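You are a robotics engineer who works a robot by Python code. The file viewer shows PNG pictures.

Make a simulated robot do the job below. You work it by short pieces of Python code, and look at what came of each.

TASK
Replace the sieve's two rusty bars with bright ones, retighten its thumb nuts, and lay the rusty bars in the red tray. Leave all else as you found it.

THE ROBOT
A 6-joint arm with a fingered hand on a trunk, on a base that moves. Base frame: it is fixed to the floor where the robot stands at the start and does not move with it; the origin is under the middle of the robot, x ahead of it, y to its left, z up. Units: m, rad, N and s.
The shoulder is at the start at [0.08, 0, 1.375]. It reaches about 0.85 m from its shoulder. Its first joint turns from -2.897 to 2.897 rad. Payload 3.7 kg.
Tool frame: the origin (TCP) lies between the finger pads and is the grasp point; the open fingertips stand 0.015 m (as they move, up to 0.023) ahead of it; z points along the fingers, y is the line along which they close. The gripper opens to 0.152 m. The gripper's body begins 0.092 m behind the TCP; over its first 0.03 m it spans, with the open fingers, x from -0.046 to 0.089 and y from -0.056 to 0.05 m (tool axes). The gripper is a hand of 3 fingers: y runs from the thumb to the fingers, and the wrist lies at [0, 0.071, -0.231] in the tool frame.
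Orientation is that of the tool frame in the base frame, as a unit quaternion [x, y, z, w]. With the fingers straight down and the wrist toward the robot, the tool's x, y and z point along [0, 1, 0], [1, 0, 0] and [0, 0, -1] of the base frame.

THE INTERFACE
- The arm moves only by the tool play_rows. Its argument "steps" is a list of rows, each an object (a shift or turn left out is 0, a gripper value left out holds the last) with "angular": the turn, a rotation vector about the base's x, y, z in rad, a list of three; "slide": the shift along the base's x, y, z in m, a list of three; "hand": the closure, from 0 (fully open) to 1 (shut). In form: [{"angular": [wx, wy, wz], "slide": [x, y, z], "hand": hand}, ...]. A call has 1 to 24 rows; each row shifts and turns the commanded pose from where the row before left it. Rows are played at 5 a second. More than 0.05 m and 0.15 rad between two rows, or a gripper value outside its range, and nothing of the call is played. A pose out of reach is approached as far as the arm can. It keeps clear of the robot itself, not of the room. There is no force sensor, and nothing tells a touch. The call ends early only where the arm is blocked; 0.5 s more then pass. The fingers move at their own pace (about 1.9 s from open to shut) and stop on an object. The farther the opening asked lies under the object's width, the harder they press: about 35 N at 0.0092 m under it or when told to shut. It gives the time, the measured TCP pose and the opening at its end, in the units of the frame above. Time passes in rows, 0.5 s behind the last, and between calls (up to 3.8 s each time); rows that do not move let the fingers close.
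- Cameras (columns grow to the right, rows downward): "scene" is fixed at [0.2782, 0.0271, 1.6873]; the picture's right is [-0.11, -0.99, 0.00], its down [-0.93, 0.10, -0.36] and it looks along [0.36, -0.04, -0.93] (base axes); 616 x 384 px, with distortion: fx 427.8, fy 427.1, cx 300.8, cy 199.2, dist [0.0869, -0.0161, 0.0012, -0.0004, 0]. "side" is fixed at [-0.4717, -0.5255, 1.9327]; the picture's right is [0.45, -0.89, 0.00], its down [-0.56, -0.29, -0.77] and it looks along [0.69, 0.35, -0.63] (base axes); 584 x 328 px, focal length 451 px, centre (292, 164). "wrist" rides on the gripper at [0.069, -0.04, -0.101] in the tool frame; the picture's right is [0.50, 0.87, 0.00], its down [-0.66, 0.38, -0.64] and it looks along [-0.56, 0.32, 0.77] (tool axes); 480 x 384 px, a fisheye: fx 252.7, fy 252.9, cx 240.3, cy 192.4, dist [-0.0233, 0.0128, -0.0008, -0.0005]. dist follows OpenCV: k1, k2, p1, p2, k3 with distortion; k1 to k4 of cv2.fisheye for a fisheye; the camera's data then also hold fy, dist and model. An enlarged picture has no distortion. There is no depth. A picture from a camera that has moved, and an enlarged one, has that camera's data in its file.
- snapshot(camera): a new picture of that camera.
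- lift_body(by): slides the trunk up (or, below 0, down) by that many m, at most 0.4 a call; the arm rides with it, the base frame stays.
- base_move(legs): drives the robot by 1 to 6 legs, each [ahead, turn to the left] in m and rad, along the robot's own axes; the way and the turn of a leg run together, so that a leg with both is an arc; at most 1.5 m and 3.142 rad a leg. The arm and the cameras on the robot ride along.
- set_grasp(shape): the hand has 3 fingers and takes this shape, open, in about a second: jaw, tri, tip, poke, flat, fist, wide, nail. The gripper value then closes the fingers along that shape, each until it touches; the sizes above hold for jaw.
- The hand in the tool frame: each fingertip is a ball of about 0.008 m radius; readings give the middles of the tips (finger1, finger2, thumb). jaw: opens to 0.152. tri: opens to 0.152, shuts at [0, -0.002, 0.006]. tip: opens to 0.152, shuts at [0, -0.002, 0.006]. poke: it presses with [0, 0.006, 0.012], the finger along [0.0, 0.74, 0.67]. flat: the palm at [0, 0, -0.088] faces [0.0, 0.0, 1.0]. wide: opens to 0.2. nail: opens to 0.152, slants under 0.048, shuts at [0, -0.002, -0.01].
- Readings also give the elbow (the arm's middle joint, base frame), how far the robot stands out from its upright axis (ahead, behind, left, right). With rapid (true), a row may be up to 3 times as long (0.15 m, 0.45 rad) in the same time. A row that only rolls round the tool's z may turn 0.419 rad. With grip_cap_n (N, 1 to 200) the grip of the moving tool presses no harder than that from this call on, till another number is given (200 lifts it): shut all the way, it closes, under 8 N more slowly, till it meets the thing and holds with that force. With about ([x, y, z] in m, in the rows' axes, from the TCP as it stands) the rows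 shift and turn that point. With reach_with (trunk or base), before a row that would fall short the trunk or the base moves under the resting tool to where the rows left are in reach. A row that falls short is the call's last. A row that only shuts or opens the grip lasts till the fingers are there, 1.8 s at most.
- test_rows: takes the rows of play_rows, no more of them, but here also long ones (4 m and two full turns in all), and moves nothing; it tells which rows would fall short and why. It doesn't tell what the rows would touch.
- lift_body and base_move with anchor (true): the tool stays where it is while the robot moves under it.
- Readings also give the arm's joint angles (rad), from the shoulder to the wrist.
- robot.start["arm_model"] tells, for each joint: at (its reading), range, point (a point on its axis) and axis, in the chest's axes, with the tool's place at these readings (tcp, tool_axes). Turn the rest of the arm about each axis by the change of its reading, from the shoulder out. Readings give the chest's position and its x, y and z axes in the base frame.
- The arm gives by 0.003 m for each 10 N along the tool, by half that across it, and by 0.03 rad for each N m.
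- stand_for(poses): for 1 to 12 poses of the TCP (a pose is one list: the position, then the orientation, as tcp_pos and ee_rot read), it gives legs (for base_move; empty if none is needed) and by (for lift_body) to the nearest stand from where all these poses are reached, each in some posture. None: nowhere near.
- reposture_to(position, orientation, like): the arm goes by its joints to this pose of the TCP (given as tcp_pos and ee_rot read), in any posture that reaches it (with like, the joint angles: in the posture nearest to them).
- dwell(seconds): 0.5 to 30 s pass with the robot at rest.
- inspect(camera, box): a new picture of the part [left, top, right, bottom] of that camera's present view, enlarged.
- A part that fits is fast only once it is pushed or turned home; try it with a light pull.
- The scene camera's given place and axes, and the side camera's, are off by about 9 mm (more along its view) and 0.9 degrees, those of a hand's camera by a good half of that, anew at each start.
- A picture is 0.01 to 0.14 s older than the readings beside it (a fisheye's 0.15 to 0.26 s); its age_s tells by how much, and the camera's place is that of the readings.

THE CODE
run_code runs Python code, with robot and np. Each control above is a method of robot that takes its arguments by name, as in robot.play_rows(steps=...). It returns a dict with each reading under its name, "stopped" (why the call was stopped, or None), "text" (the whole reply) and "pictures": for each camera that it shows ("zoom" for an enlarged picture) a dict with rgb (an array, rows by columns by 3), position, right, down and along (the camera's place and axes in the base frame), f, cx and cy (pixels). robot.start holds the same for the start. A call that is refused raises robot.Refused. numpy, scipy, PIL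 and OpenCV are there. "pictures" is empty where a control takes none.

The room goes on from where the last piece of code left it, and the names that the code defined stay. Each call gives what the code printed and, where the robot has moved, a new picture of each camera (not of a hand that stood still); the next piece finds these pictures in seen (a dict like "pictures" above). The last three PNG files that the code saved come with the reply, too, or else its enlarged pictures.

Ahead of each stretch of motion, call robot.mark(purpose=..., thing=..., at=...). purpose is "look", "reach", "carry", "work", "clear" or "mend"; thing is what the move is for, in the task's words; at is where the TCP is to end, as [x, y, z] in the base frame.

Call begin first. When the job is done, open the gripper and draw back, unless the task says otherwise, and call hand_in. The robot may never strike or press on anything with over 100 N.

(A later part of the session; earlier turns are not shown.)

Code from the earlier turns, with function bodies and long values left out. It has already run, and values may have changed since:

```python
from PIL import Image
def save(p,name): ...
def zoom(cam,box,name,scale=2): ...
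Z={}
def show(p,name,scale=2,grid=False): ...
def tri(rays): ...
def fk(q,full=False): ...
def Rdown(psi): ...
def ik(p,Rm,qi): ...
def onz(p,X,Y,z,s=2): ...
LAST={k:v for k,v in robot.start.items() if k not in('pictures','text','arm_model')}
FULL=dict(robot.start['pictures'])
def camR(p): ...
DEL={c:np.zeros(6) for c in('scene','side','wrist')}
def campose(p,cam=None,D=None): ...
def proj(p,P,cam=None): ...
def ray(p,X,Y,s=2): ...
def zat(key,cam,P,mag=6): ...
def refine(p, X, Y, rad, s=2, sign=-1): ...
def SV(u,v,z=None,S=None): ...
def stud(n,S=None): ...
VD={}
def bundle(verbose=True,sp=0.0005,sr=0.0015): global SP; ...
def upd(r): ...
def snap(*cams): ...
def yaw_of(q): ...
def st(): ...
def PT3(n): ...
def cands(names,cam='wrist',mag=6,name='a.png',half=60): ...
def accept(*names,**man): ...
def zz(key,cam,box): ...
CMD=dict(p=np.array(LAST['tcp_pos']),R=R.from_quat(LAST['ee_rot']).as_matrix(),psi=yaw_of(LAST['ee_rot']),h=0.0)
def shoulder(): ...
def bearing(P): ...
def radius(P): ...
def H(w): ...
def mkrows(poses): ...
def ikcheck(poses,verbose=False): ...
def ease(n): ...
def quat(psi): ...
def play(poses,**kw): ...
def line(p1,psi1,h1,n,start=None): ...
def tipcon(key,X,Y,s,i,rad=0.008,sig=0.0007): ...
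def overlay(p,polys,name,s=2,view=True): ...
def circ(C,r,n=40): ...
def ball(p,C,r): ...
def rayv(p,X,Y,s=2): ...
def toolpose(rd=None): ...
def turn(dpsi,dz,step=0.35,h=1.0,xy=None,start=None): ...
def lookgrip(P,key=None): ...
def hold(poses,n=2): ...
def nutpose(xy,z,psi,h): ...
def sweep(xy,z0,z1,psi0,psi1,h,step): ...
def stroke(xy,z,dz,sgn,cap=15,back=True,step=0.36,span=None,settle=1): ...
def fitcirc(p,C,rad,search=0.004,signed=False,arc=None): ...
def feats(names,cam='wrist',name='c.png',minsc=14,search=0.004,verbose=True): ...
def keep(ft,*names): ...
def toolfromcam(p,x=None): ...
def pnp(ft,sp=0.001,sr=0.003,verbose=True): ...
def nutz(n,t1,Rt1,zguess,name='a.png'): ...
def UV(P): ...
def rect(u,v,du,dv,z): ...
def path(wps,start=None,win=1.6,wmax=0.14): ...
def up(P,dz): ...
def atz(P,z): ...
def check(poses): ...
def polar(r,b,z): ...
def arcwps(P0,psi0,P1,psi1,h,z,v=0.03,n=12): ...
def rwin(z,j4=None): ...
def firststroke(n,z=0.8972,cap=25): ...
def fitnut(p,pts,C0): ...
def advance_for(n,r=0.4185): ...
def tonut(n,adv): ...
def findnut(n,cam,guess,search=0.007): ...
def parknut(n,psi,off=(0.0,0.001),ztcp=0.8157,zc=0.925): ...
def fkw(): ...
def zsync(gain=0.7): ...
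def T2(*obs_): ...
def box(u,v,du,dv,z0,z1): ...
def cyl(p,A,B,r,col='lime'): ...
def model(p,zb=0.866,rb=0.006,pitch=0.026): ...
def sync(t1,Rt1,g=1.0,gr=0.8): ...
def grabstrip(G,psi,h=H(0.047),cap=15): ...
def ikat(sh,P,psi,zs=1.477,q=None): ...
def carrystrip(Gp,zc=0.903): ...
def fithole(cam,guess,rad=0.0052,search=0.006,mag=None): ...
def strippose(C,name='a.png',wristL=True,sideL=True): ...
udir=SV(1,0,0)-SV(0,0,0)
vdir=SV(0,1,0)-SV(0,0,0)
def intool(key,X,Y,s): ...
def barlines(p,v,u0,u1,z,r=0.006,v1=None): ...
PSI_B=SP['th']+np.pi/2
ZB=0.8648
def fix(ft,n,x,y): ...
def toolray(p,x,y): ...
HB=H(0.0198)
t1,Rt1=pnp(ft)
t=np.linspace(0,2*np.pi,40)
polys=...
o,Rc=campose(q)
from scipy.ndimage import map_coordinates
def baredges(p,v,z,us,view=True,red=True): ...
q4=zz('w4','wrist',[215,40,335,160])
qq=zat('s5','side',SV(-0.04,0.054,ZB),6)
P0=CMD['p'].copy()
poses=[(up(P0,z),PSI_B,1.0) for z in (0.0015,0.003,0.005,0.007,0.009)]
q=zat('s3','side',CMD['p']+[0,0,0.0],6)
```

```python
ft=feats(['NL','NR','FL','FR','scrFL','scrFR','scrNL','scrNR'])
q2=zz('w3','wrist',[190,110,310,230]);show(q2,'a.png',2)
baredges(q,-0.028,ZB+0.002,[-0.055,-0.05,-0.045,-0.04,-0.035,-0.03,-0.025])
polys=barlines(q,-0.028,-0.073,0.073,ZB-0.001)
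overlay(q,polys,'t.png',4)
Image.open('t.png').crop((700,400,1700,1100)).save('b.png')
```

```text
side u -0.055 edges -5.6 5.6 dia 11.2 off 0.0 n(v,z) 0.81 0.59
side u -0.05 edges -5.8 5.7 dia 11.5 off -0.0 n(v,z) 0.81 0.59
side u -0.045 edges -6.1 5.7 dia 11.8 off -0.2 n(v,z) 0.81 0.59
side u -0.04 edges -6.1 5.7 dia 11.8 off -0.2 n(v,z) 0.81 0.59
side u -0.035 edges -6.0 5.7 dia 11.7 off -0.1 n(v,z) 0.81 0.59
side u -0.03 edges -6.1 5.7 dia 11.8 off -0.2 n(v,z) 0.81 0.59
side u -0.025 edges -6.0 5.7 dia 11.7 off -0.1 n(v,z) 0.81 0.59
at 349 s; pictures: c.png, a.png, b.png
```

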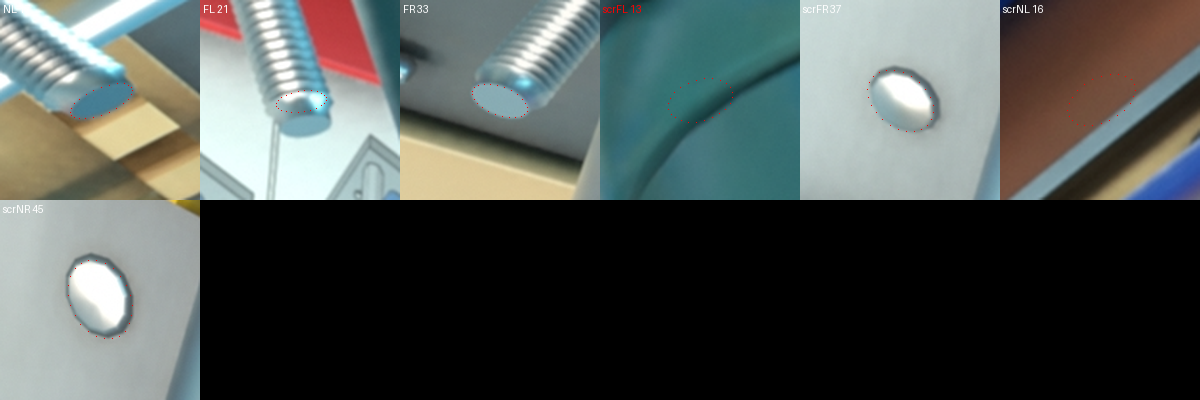

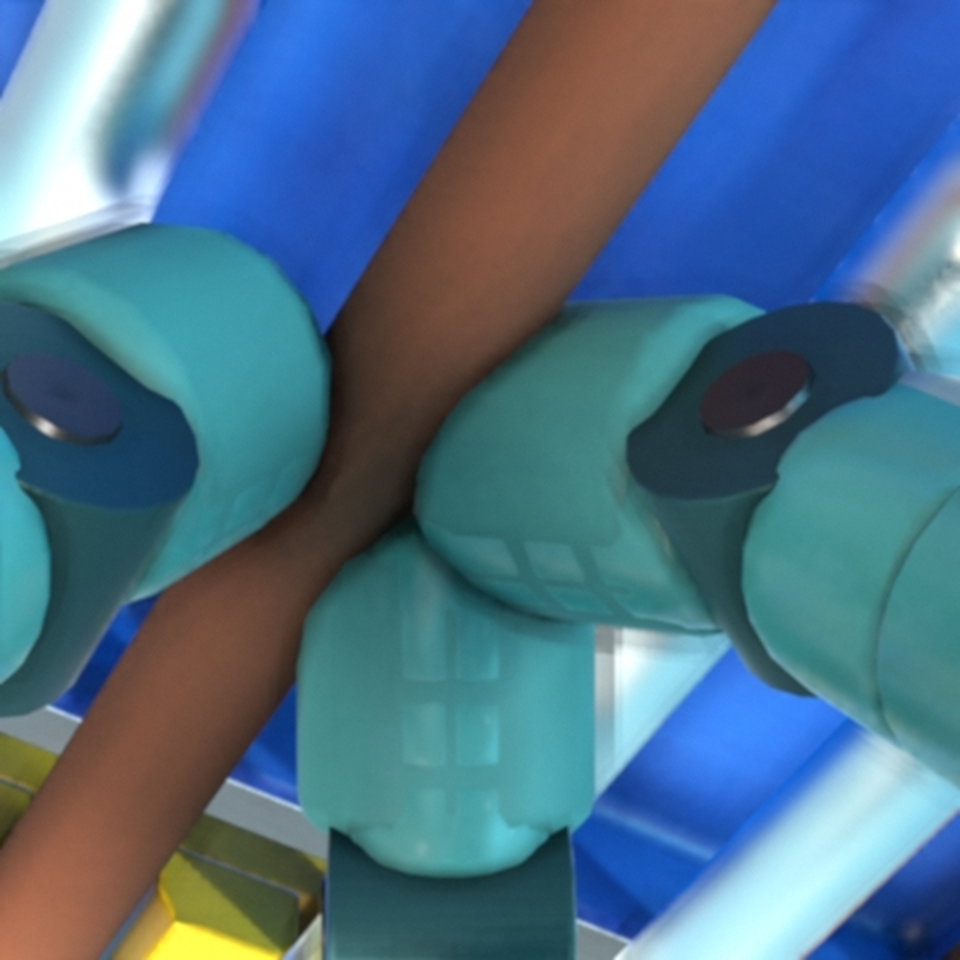

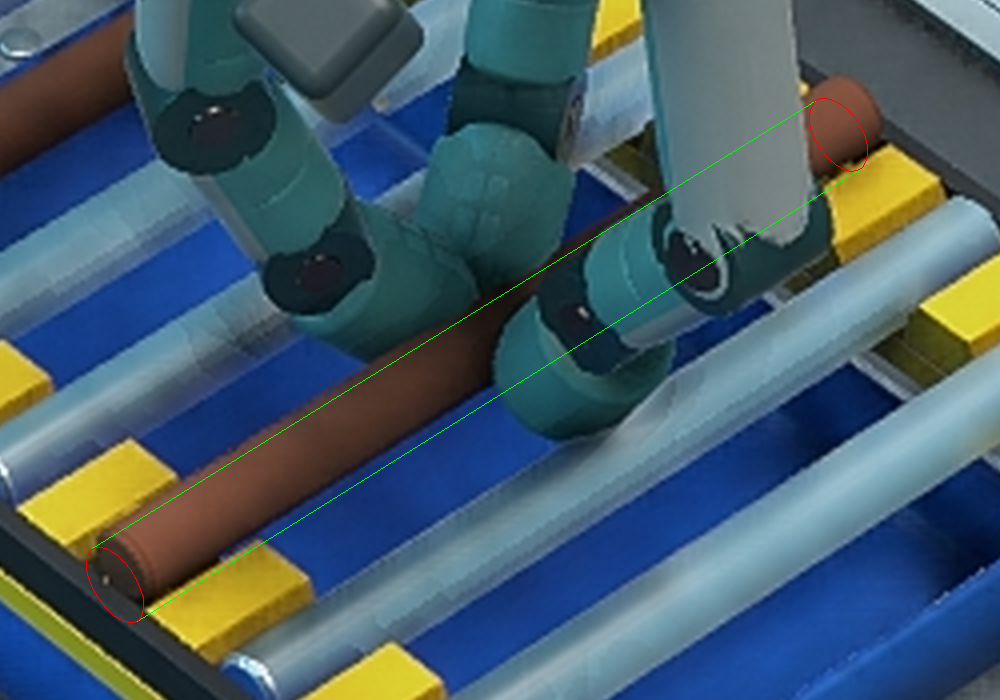

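```python
G=SV(0,-0.0225,0.8703);G2=SV(0,-0.019,0.8703)
robot.mark(purpose='mend',thing='right rusty bar',at=[float(x) for x in G2])
poses=[(atz(G,0.8765),PSI_B,1.0),(atz(G,0.875),PSI_B,1.0),(atz(G,0.8745),PSI_B,HB),(atz(G,0.872),PSI_B,HB),(G,PSI_B,HB),(G,PSI_B,HB),((G+G2)/2,PSI_B,1.0),(G2,PSI_B,1.0)]
play(hold(poses,2),grip_cap_n=15)
st()
snap('wrist','side')
q2=zz('w3','wrist',[190,110,310,230]);show(q2,'a.png',2)
ft=feats(['NL','NR','FL','FR','scrFR','scrNR'])
```

```text
t 351.5 tcp [0.6052, -0.1167, 0.8699] yaw 67.5 z [-0.0008 -0.0039 -1.    ] w 0.0086 
  tips [[0.0058, 0.0037, 0.006], [-0.0056, 0.0043, 0.006], [-0.0001, -0.0188, 0.007]] q [1.211, 0.11, 0.0, 1.442, -0.702, -1.497, -1.632] chest [0.2791, 0.054, 1.4754]
at 351 s; pictures: scene, wrist, side, a.png, c.png
```

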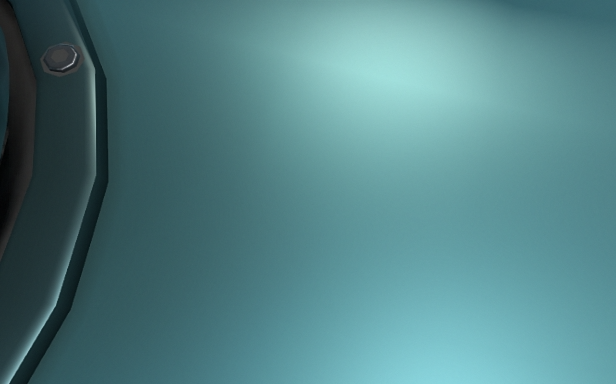

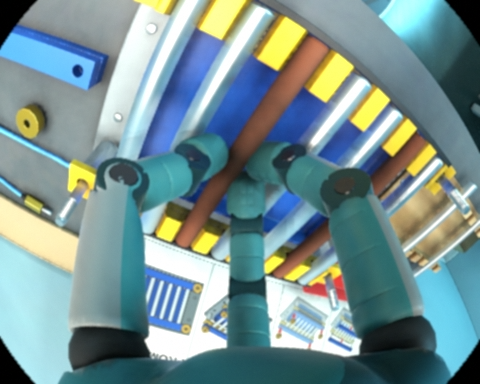

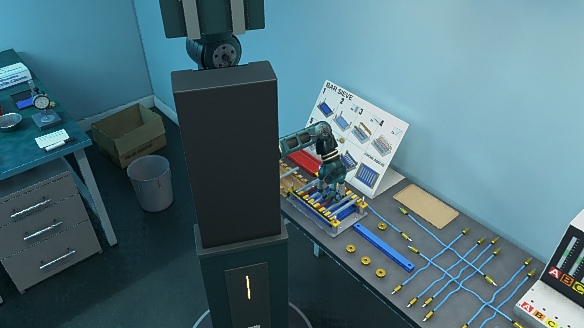

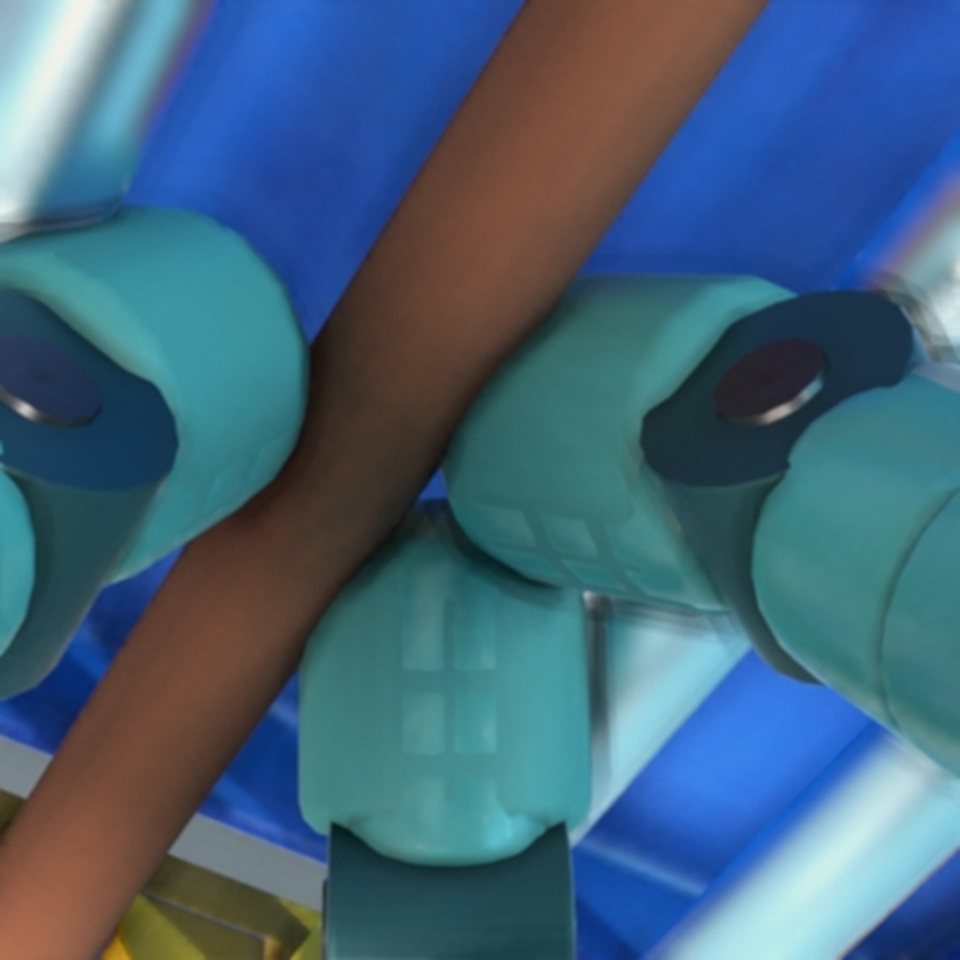

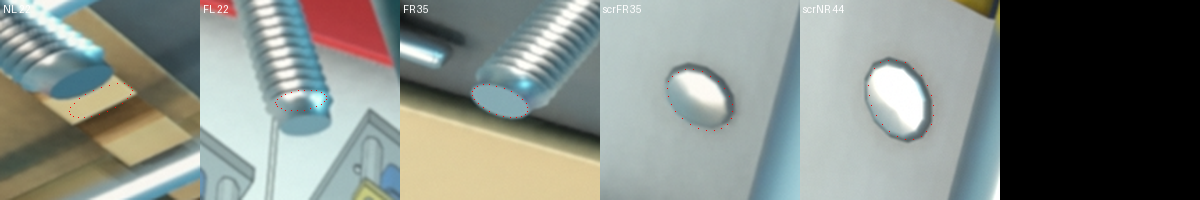

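```python
robot.mark(purpose='carry',thing='right rusty bar',at=[float(x) for x in SV(0.111,0.2437,0.822)])
P0=CMD['p'].copy()
poses=path([(up(P0,0.009),PSI_B,1.0,0.003),(atz(P0,0.895),PSI_B,1.0,0.008)])
play(hold(poses,1),grip_cap_n=15)
st()
snap('wrist','side')
q2=zz('w3','wrist',[190,110,310,230]);show(q2,'a.png',2)
q=zat('s3','side',CMD['p']+[0,0,0.0],6);show(q,'b.png',2)
baredges(q,-0.028,0.886,[-0.055,-0.045,-0.035,-0.025])
```

```text
t 353.3 tcp [0.6057, -0.1146, 0.8945] yaw 67.4 z [-0.0004 -0.002  -1.    ] w 0.0095 
  tips [[0.0059, 0.0027, 0.0056], [-0.0063, 0.0036, 0.0051], [-0.0001, -0.0188, 0.007]] q [1.211, 0.099, 0.0, 1.548, -0.698, -1.571, -1.693] chest [0.2794, 0.054, 1.4754]
side u -0.055 edges -5.1 6.7 dia 11.8 off 0.8 n(v,z) 0.8 0.6
side u -0.045 edges -5.1 6.7 dia 11.8 off 0.8 n(v,z) 0.8 0.6
side u -0.035 edges -5.1 6.7 dia 11.8 off 0.8 n(v,z) 0.8 0.6
side u -0.025 edges -5.1 6.7 dia 11.8 off 0.8 n(v,z) 0.8 0.6
at 353 s; pictures: scene, wrist, side, a.png, b.png
```

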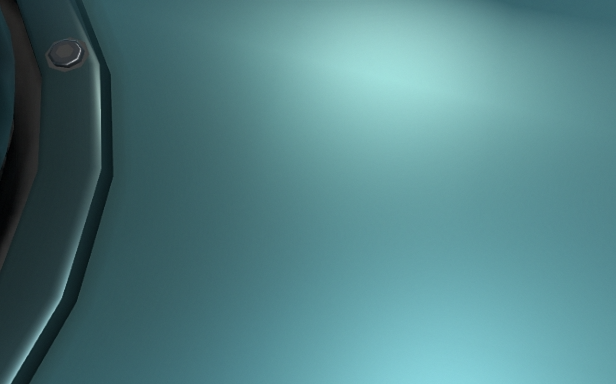

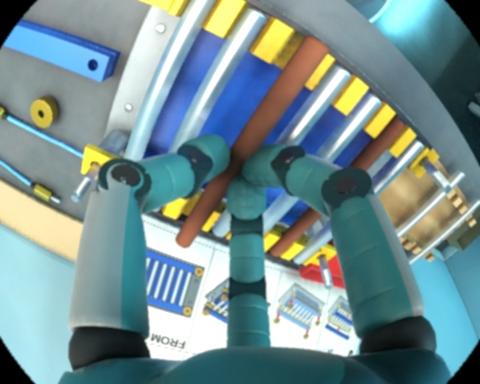

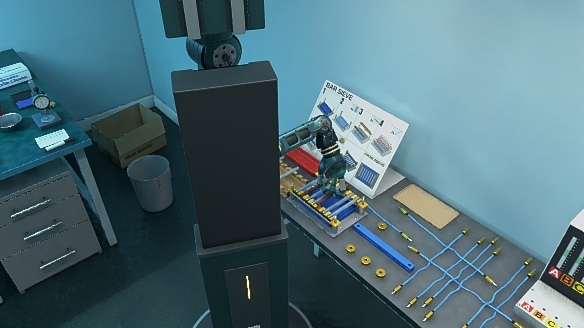

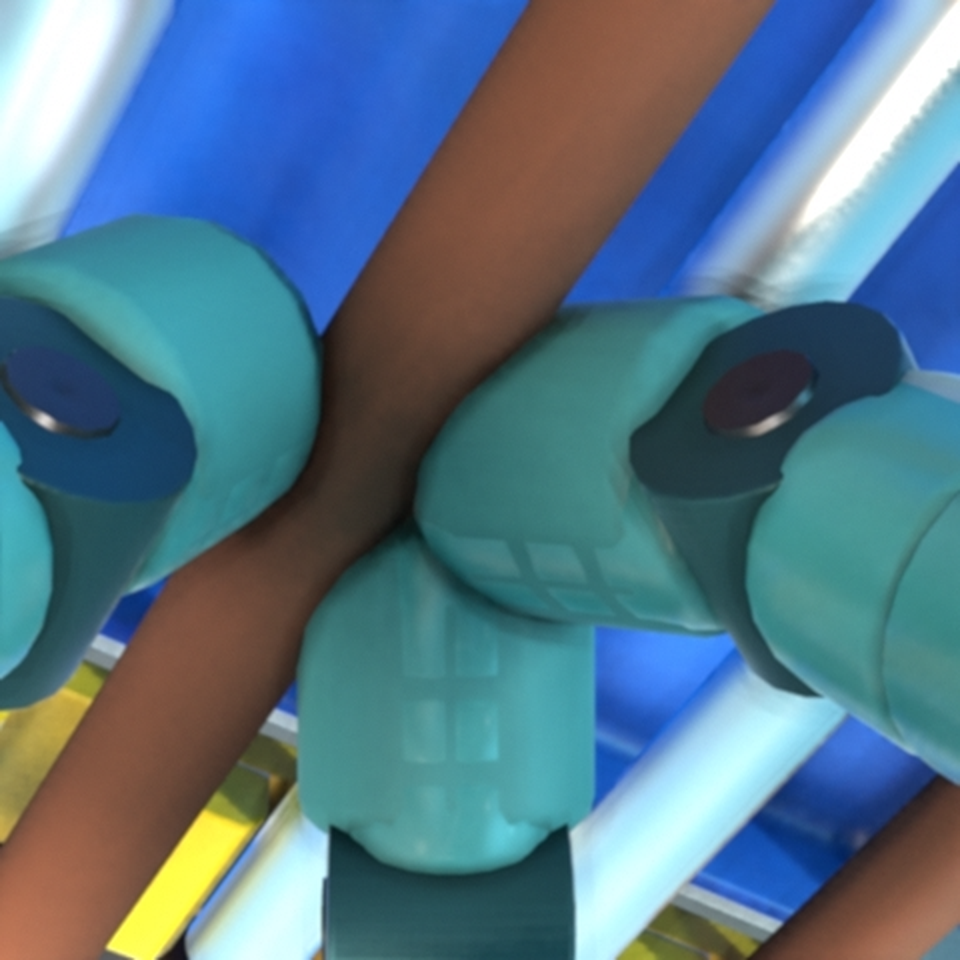

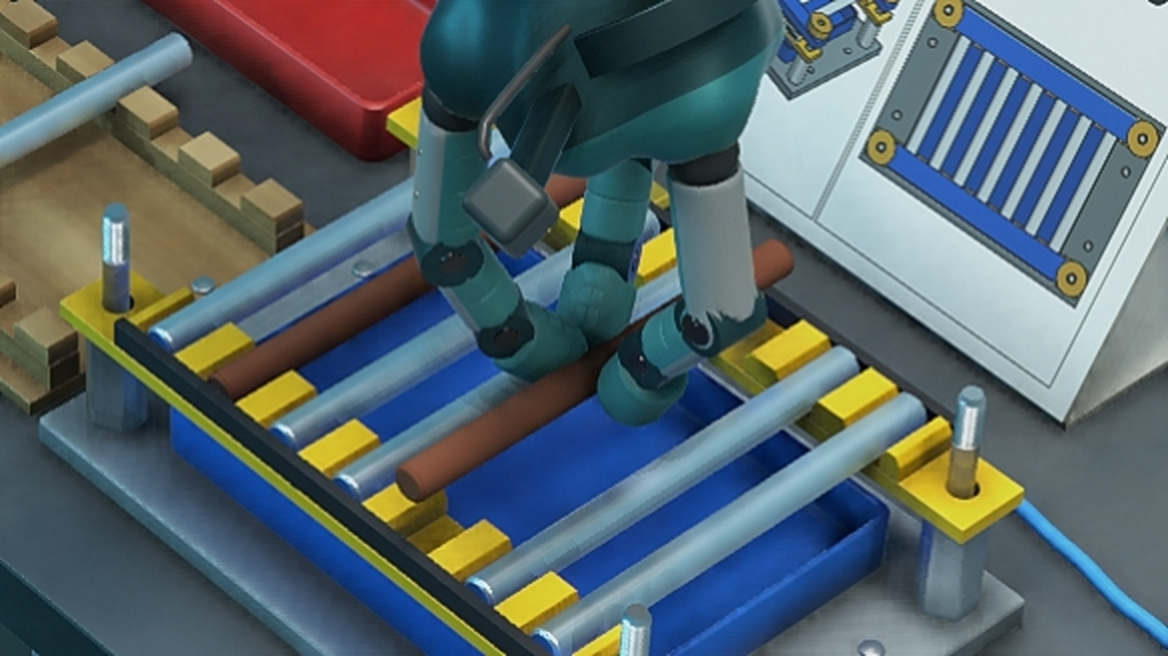

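```python
P0=CMD['p'].copy();PSI_T=PSI_B+np.pi/2
T1=SV(0.106,0.2437,0.848)
poses=path([(atz(P0,0.916),PSI_B+0.05,1.0,0.014),(SV(0.075,0.20,0.916),PSI_T-0.25,1.0,0.022),(atz(T1,0.895),PSI_T,1.0,0.022),(T1,PSI_T,1.0,0.014)],win=2.2,wmax=0.13)
print(len(poses));check(poses)
play(hold(poses,1),grip_cap_n=15)
st()
snap('wrist','side')
show(FULL['wrist'],'a.png',2)
q=zat('s3','side',SV(0.111,0.2437,0.83),5);show(q,'b.png',2)
```

```text
21
t 357.8 tcp [0.8044, 0.0878, 0.8479] yaw 157.6 z [-0.0017 -0.0011 -1.    ] w 0.0095 
  tips [[0.0059, 0.0027, 0.0056], [-0.0063, 0.0036, 0.0051], [-0.0001, -0.0188, 0.007]] q [0.705, 0.351, 0.0, 1.014, -0.387, -0.747, -2.529] chest [0.2797, 0.0541, 1.4754]
at 358 s; pictures: scene, wrist, side, a.png, b.png
```

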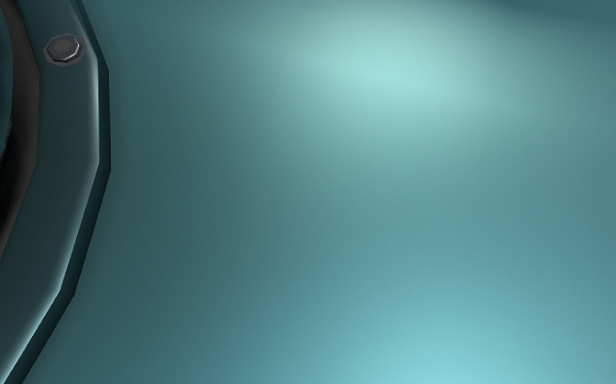

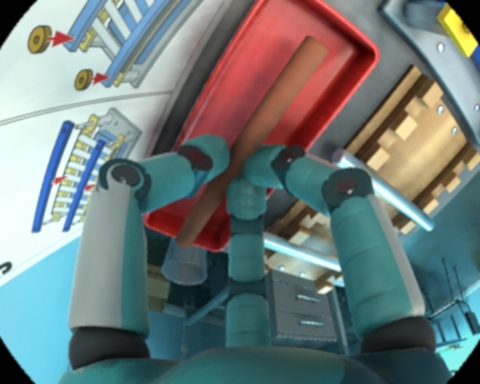

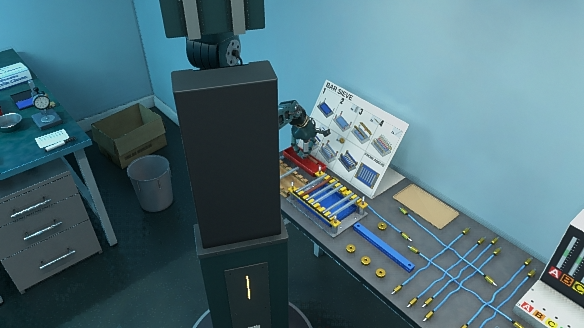

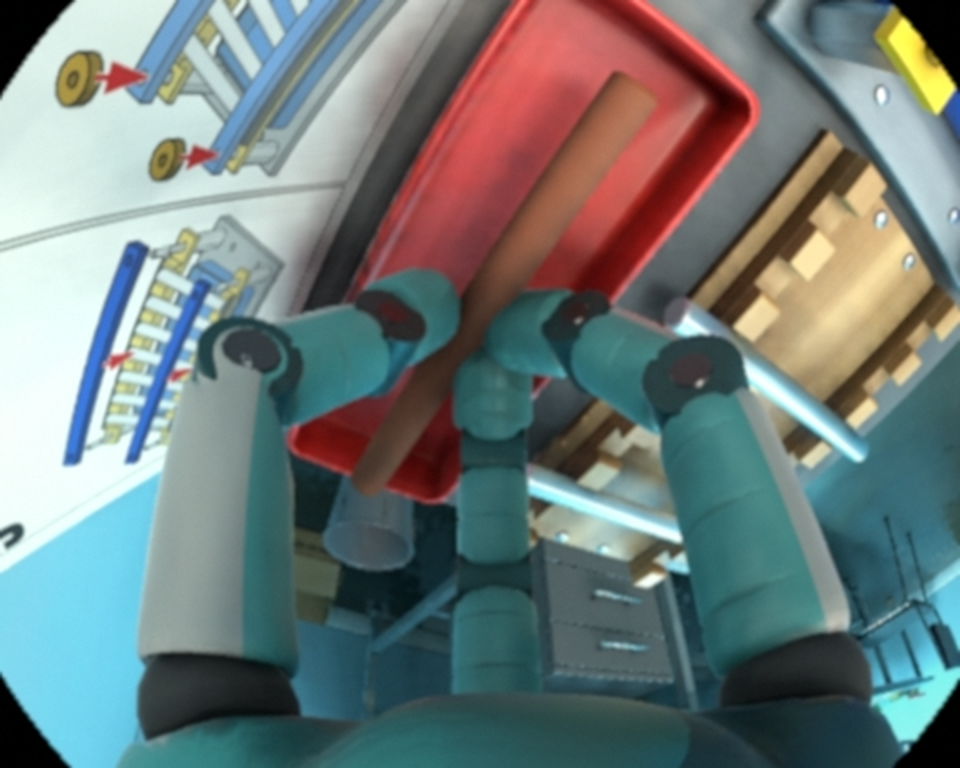

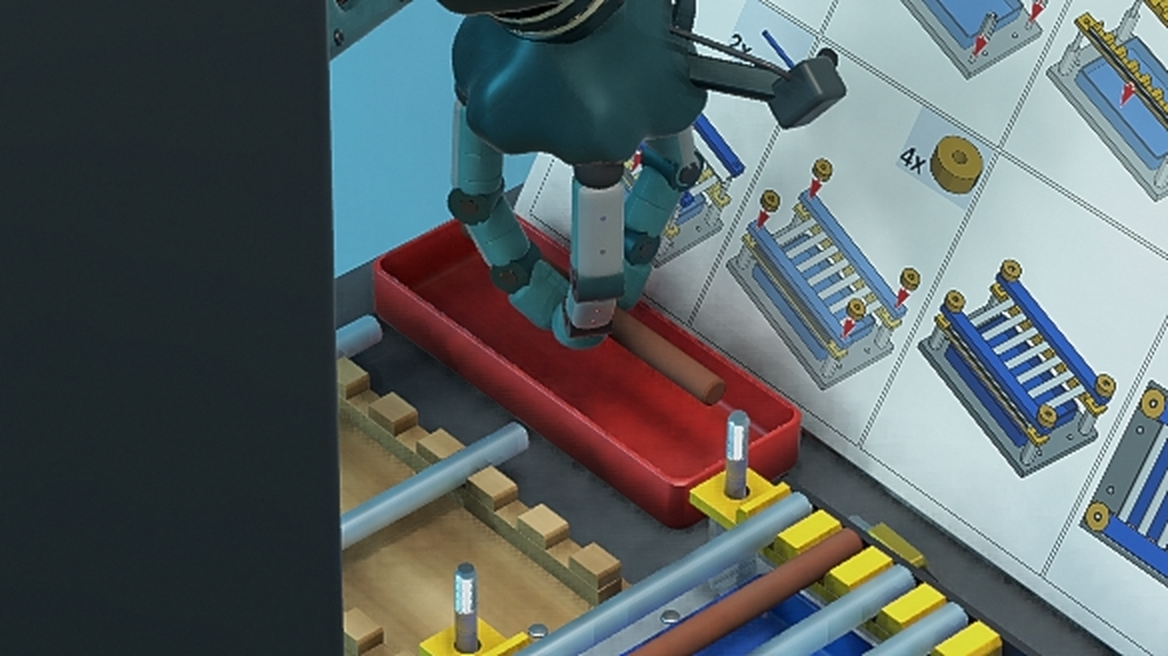

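```python
def rect(u0,u1,v0,v1,z,n=12):
    c=[(u0,v0),(u1,v0),(u1,v1),(u0,v1),(u0,v0)];P=[]
    for a,b in zip(c[:-1],c[1:]):
        for s in np.linspace(0,1,n): P.append(SV(a[0]+(b[0]-a[0])*s,a[1]+(b[1]-a[1])*s,z))
    return P
ft=feats(['FL','NL','scrFL','scrNL','rack1','rack2','rack3','rack4'])
polys=[(rect(0.079,0.143,0.152,0.335,0.826),'yellow'),(rect(0.079,0.143,0.152,0.335,0.805),'cyan')]
pw=zz('wt','wrist',[150,0,400,250]);overlay(pw,polys,'a.png',2)
overlay(q,polys,'b.png',2)
print(UV(toolfromcam(FULL['wrist'])[0]))
```

```text
[0.1036 0.2428 0.8498]
at 358 s; pictures: c.png, a.png, b.png
```

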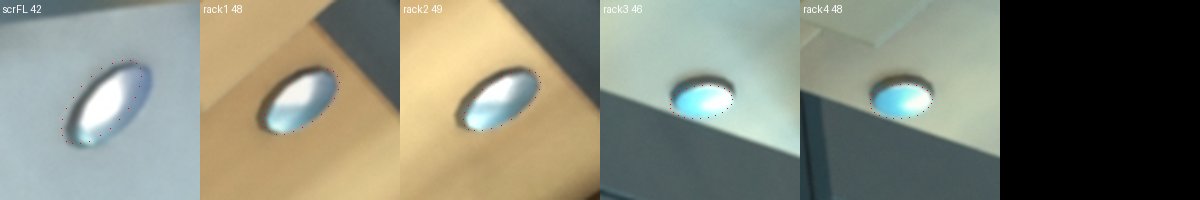

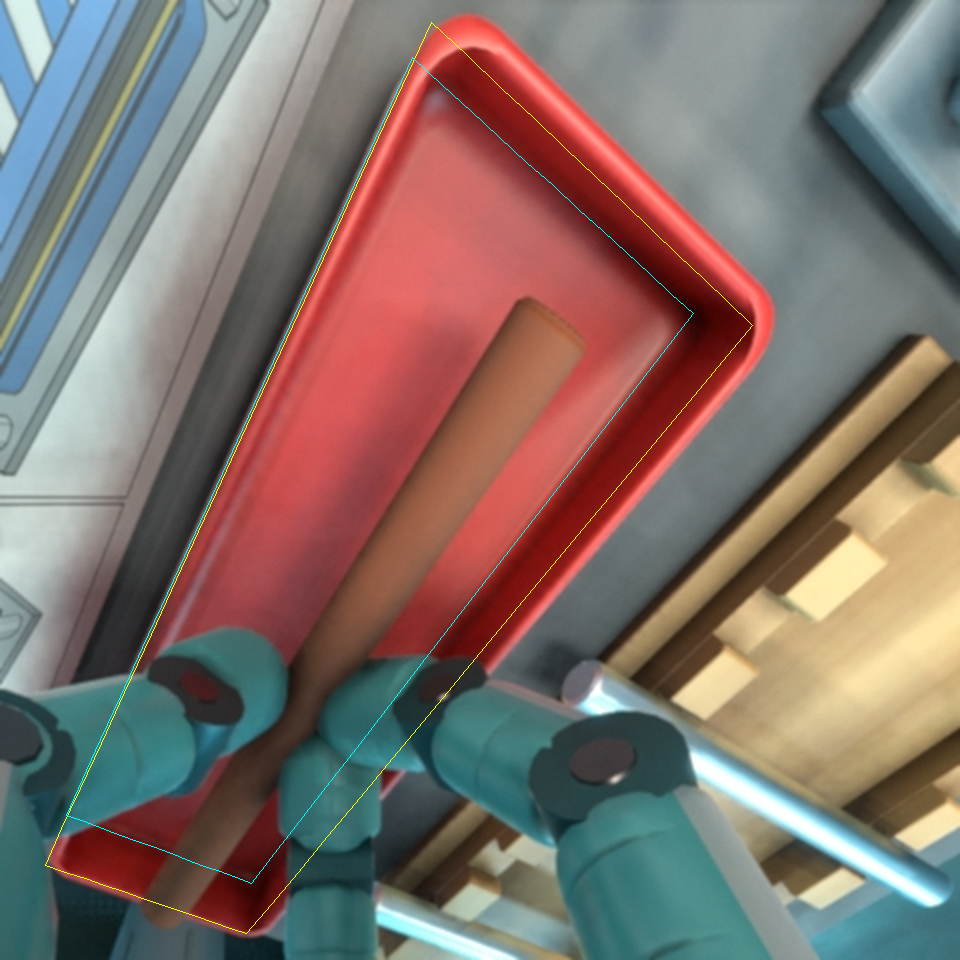

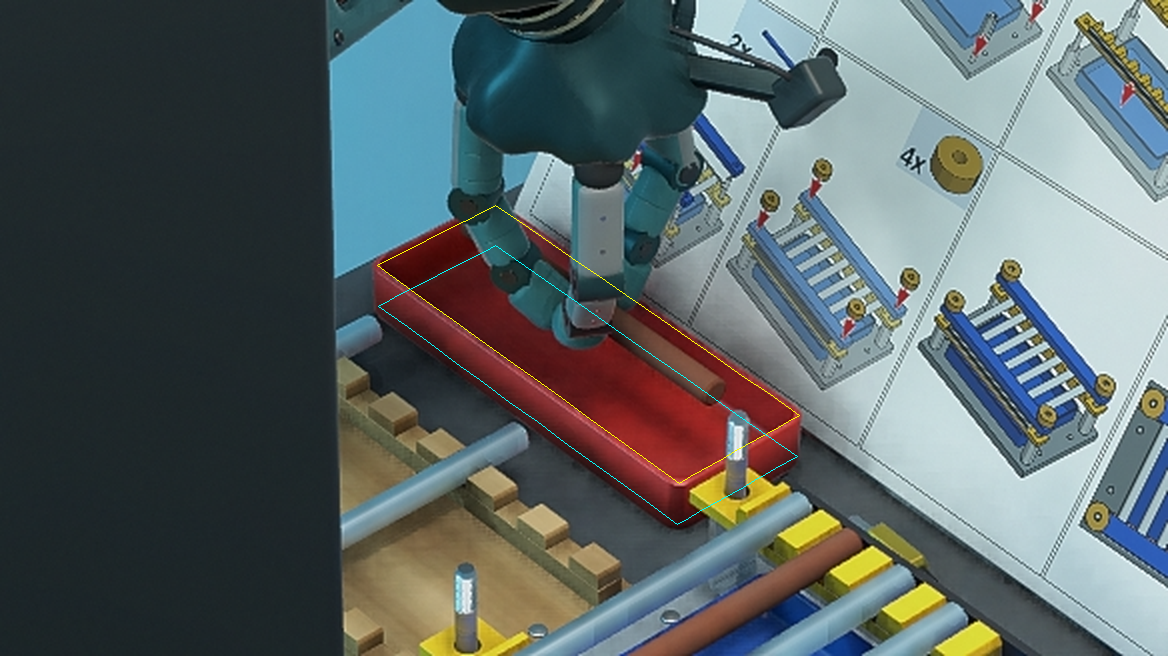

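```python
Tb=SV(0.0985,0.2437,0.8215)
poses=path([(atz(Tb,0.832),PSI_T,1.0,0.008),(Tb,PSI_T,1.0,0.005)]);poses=hold(poses,1)
check(poses);play(poses,grip_cap_n=15)
HR=H(0.019);HK=H(0.034)
robot.mark(purpose='clear',thing='right rusty bar',at=[float(x) for x in SV(0.111,0.2437,0.856)])
poses=[(SV(0.1025,0.2437,0.8215),PSI_T,HR),(SV(0.1085,0.2437,0.8225),PSI_T,HR),(SV(0.111,0.2437,0.829),PSI_T,HR),(SV(0.111,0.2437,0.842),PSI_T,HR)]
K1=SV(-0.0196,0.2159+0.008,0.853)
p2=path([(SV(0.100,0.243,0.860),PSI_T-0.1,HR,0.016),(atz(K1,0.864),PSI_B,HK,0.022),(K1,PSI_B,HK,0.01)],start=poses[-1],win=1.6,wmax=0.14)
check(poses+p2)
play(poses,grip_cap_n=15)
robot.mark(purpose='reach',thing='bright bar',at=[float(x) for x in atz(K1,0.83)])
play(hold(p2,1),grip_cap_n=15)
st()
snap('wrist','side')
show(FULL['wrist'],'a.png',2)
q=zat('s3','side',SV(0.06,0.2437,0.83),5);show(q,'b.png',2)
ft=feats(['FL','NL','scrFL','scrNL','rack1','rack2','rack3','rack4'])
```

```text
t 364.0 tcp [0.6786, 0.1178, 0.8531] yaw 67.4 z [-0.002   0.0004 -1.    ] w 0.0326 
  tips [[0.0213, 0.0128, 0.0064], [-0.0218, 0.0123, 0.0066], [0.0001, -0.0249, 0.0057]] q [0.522, 0.258, 0.0, 1.176, -0.581, -1.829, -1.011] chest [0.2794, 0.0541, 1.4754]
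at 364 s; pictures: scene, wrist, side, a.png, b.png, c.png
```

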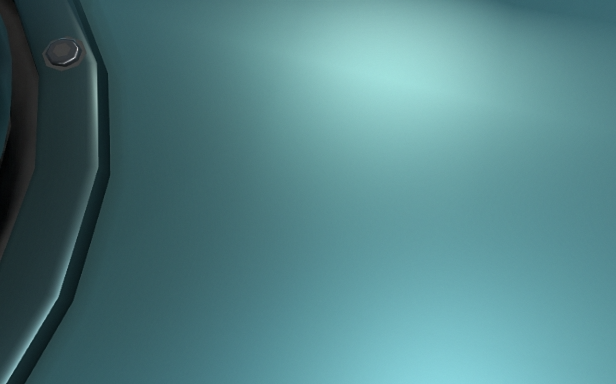

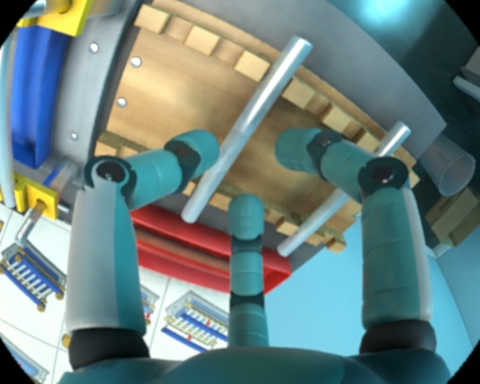

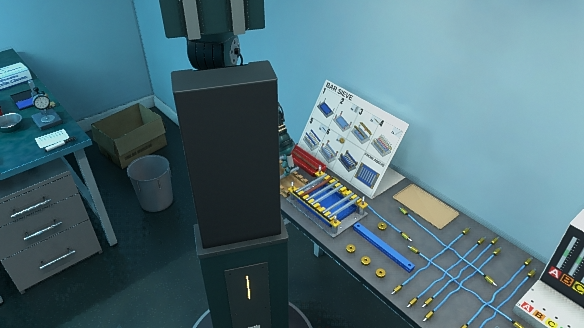

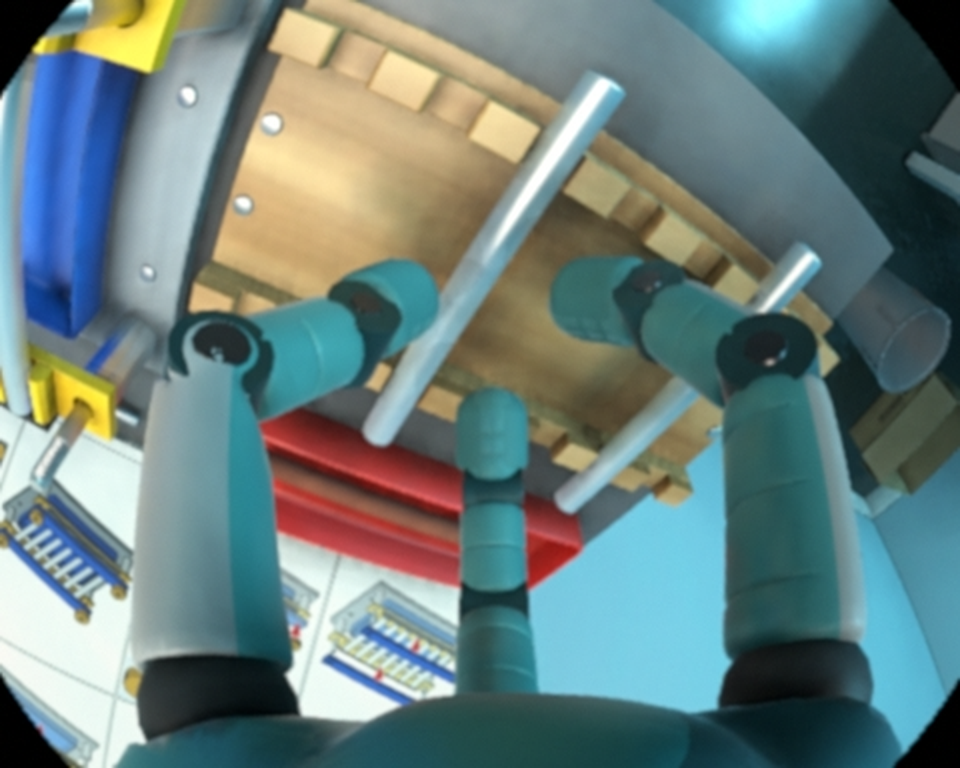

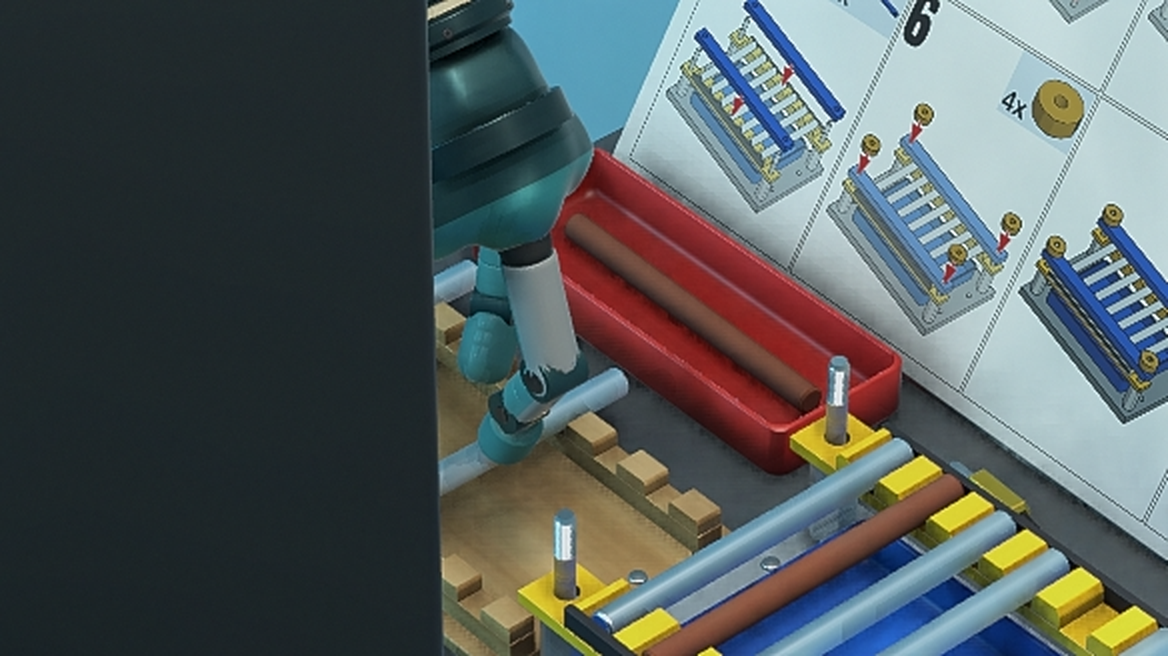

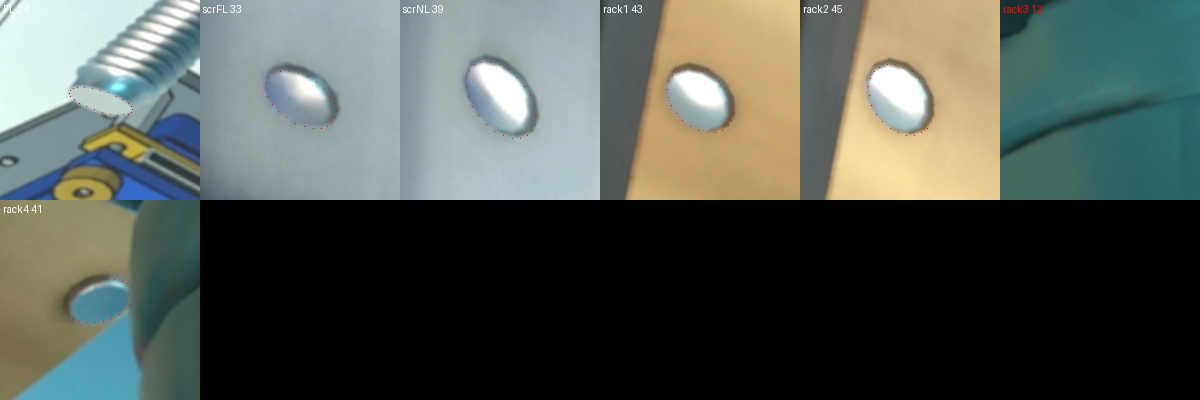

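```python
t1,Rt1=pnp(ft);print(UV(t1),UV(CMD['p']))
pa=zz('ka','wrist',[250,15,340,105]);pb=zz('kb','wrist',[160,150,250,240])
def two(ps,polyf,name,s=1.5):
    ims=[]
    for p in ps:
        overlay(p,polyf(p),'t.png',s);ims.append(np.asarray(Image.open('t.png')).copy())
    h=min(i.shape[0] for i in ims);Image.fromarray(np.hstack([i[:h] for i in ims])).save(name)
two([pa,pb],lambda p:barlines(p,0.2159,-0.0926,0.0534,0.823),'a.png')
pc=zz('kc','wrist',[350,100,440,190]);pd=zz('kd','wrist',[255,185,345,275])
two([pc,pd],lambda p:barlines(p,0.3063,-0.0926,0.0534,0.823),'b.png')
```

```text
pnp tcp [0.6814 0.1187 0.856 ] cam-only [0.6797 0.1186 0.8534] cmd [0.6833 0.1181 0.853 ] z [-0.0018  0.0029 -1.    ] yaw 67.27 ['FL', 'scrFL', 'scrNL', 'rack1', 'rack2', 'rack4']
[-0.0216  0.2238  0.856 ] [-0.0196  0.2239  0.853 ]
at 364 s; pictures: a.png, t.png, b.png
```

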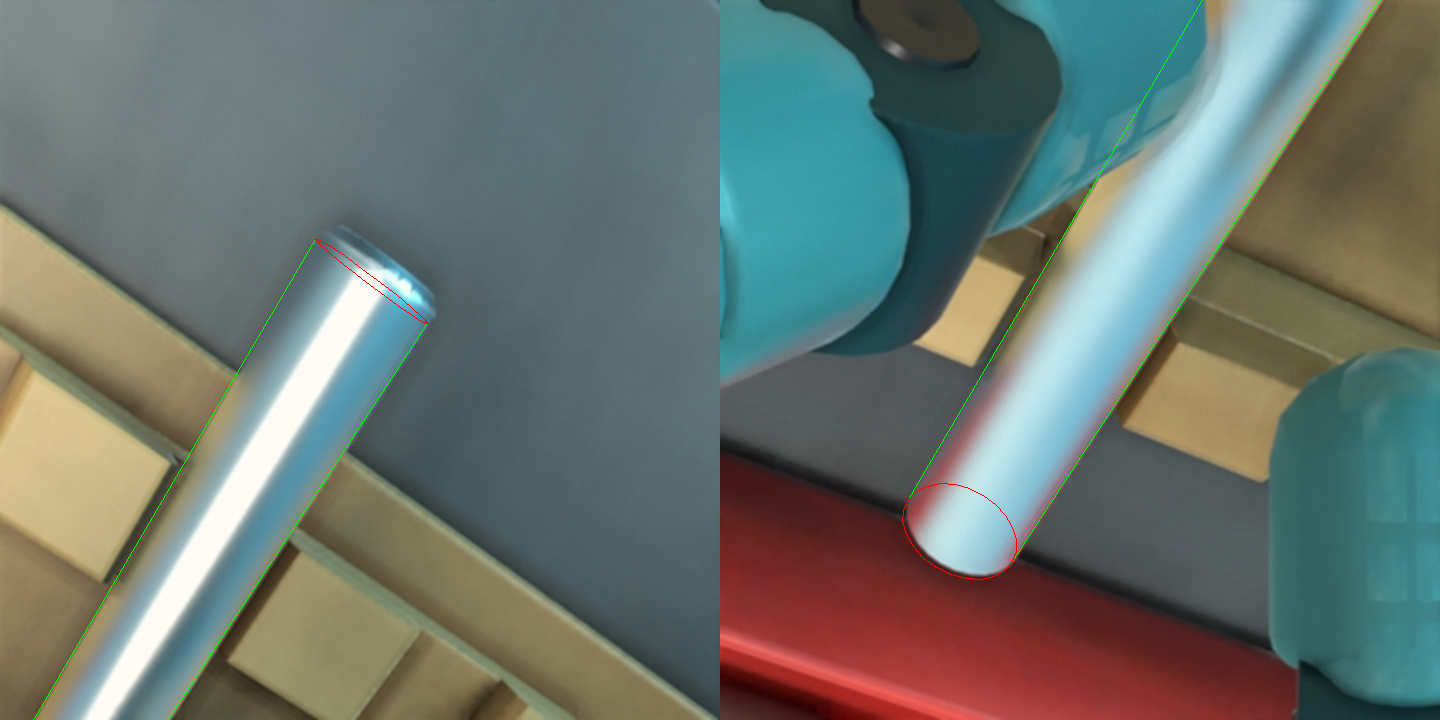

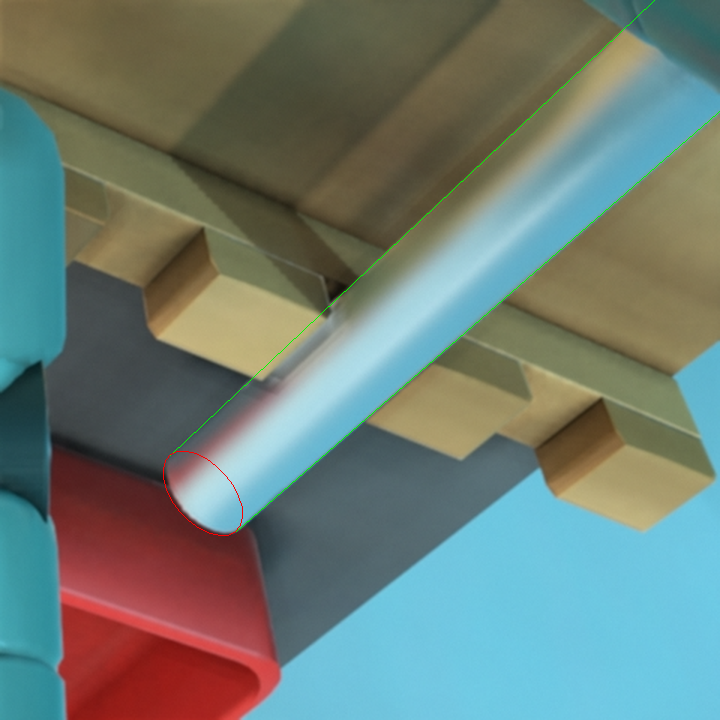

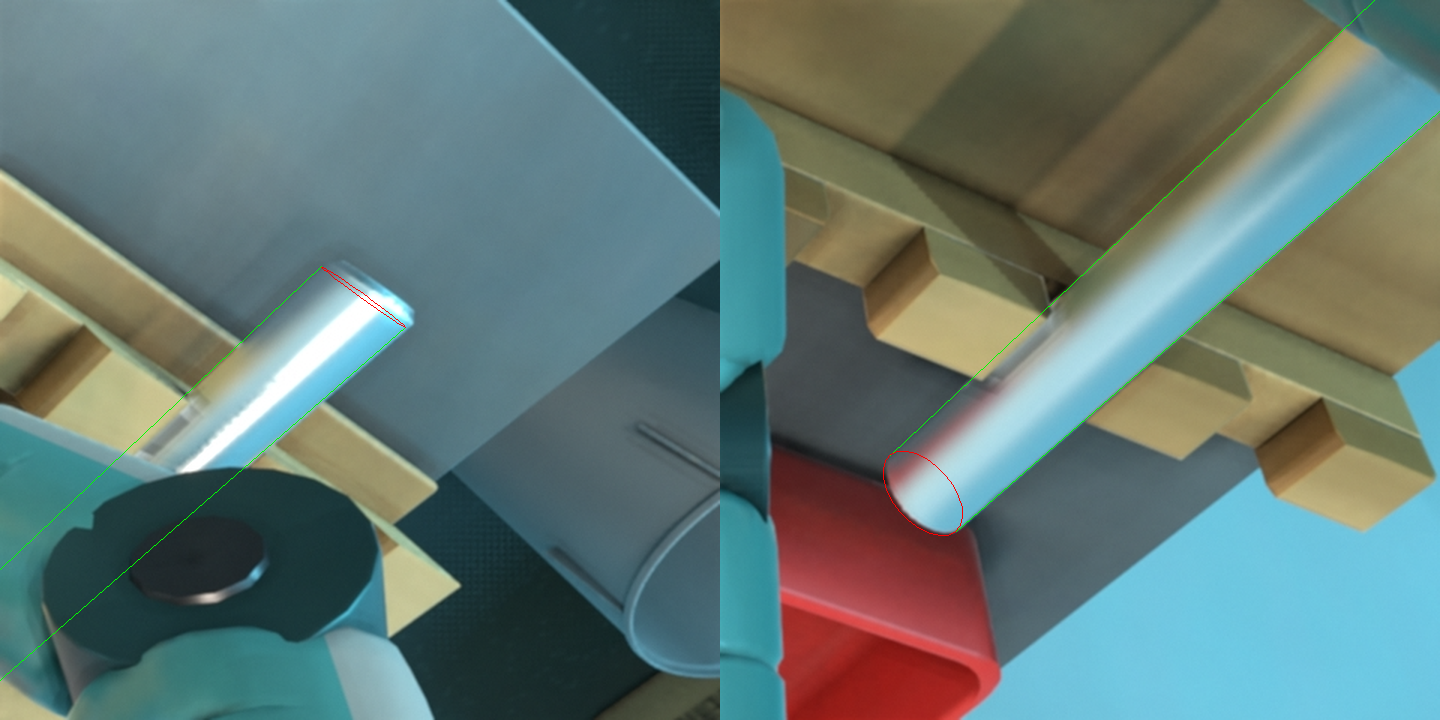

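```python
G=SV(-0.0185,0.2239,0.8287)
robot.mark(purpose='reach',thing='bright bar',at=[float(x) for x in G])
poses=path([(atz(G,0.840),PSI_B,HK,0.010),(G,PSI_B,H(0.030),0.006)])
poses+=[(G,PSI_B,1.0)];poses=hold(poses,1)
check(poses);play(poses,grip_cap_n=15)
st()
S1=SV(0,-0.028+0.008,0.872)
robot.mark(purpose='carry',thing='bright bar',at=[float(x) for x in S1])
poses=path([(up(G,0.010),PSI_B,1.0,0.004),(atz(G,0.862),PSI_B,1.0,0.012)])
play(hold(poses,1),grip_cap_n=15)
st()
snap('wrist','side')
show(FULL['wrist'],'a.png',2)
q2=zz('w3','wrist',[190,110,310,230]);show(q2,'b.png',2)
```

```text
t 366.6 tcp [0.6797, 0.1163, 0.8274] yaw 67.5 z [-0.0016  0.0024 -1.    ] w 0.0148 
  tips [[0.0071, 0.0037, 0.0024], [-0.0073, 0.0041, 0.0032], [0.001, -0.0189, 0.0059]] q [0.525, 0.293, 0.0, 1.019, -0.567, -1.723, -0.948] chest [0.2801, 0.0539, 1.4752]
t 368.4 tcp [0.6834, 0.1179, 0.8637] yaw 67.4 z [-0.0016  0.0024 -1.    ] w 0.0145 
  tips [[0.0065, 0.0049, 0.0031], [-0.0061, 0.0042, 0.0033], [0.001, -0.0189, 0.0059]] q [0.524, 0.26, 0.0, 1.213, -0.588, -1.857, -1.035] chest [0.28, 0.0536, 1.4752]
at 368 s; pictures: scene, wrist, side, a.png, b.png
```

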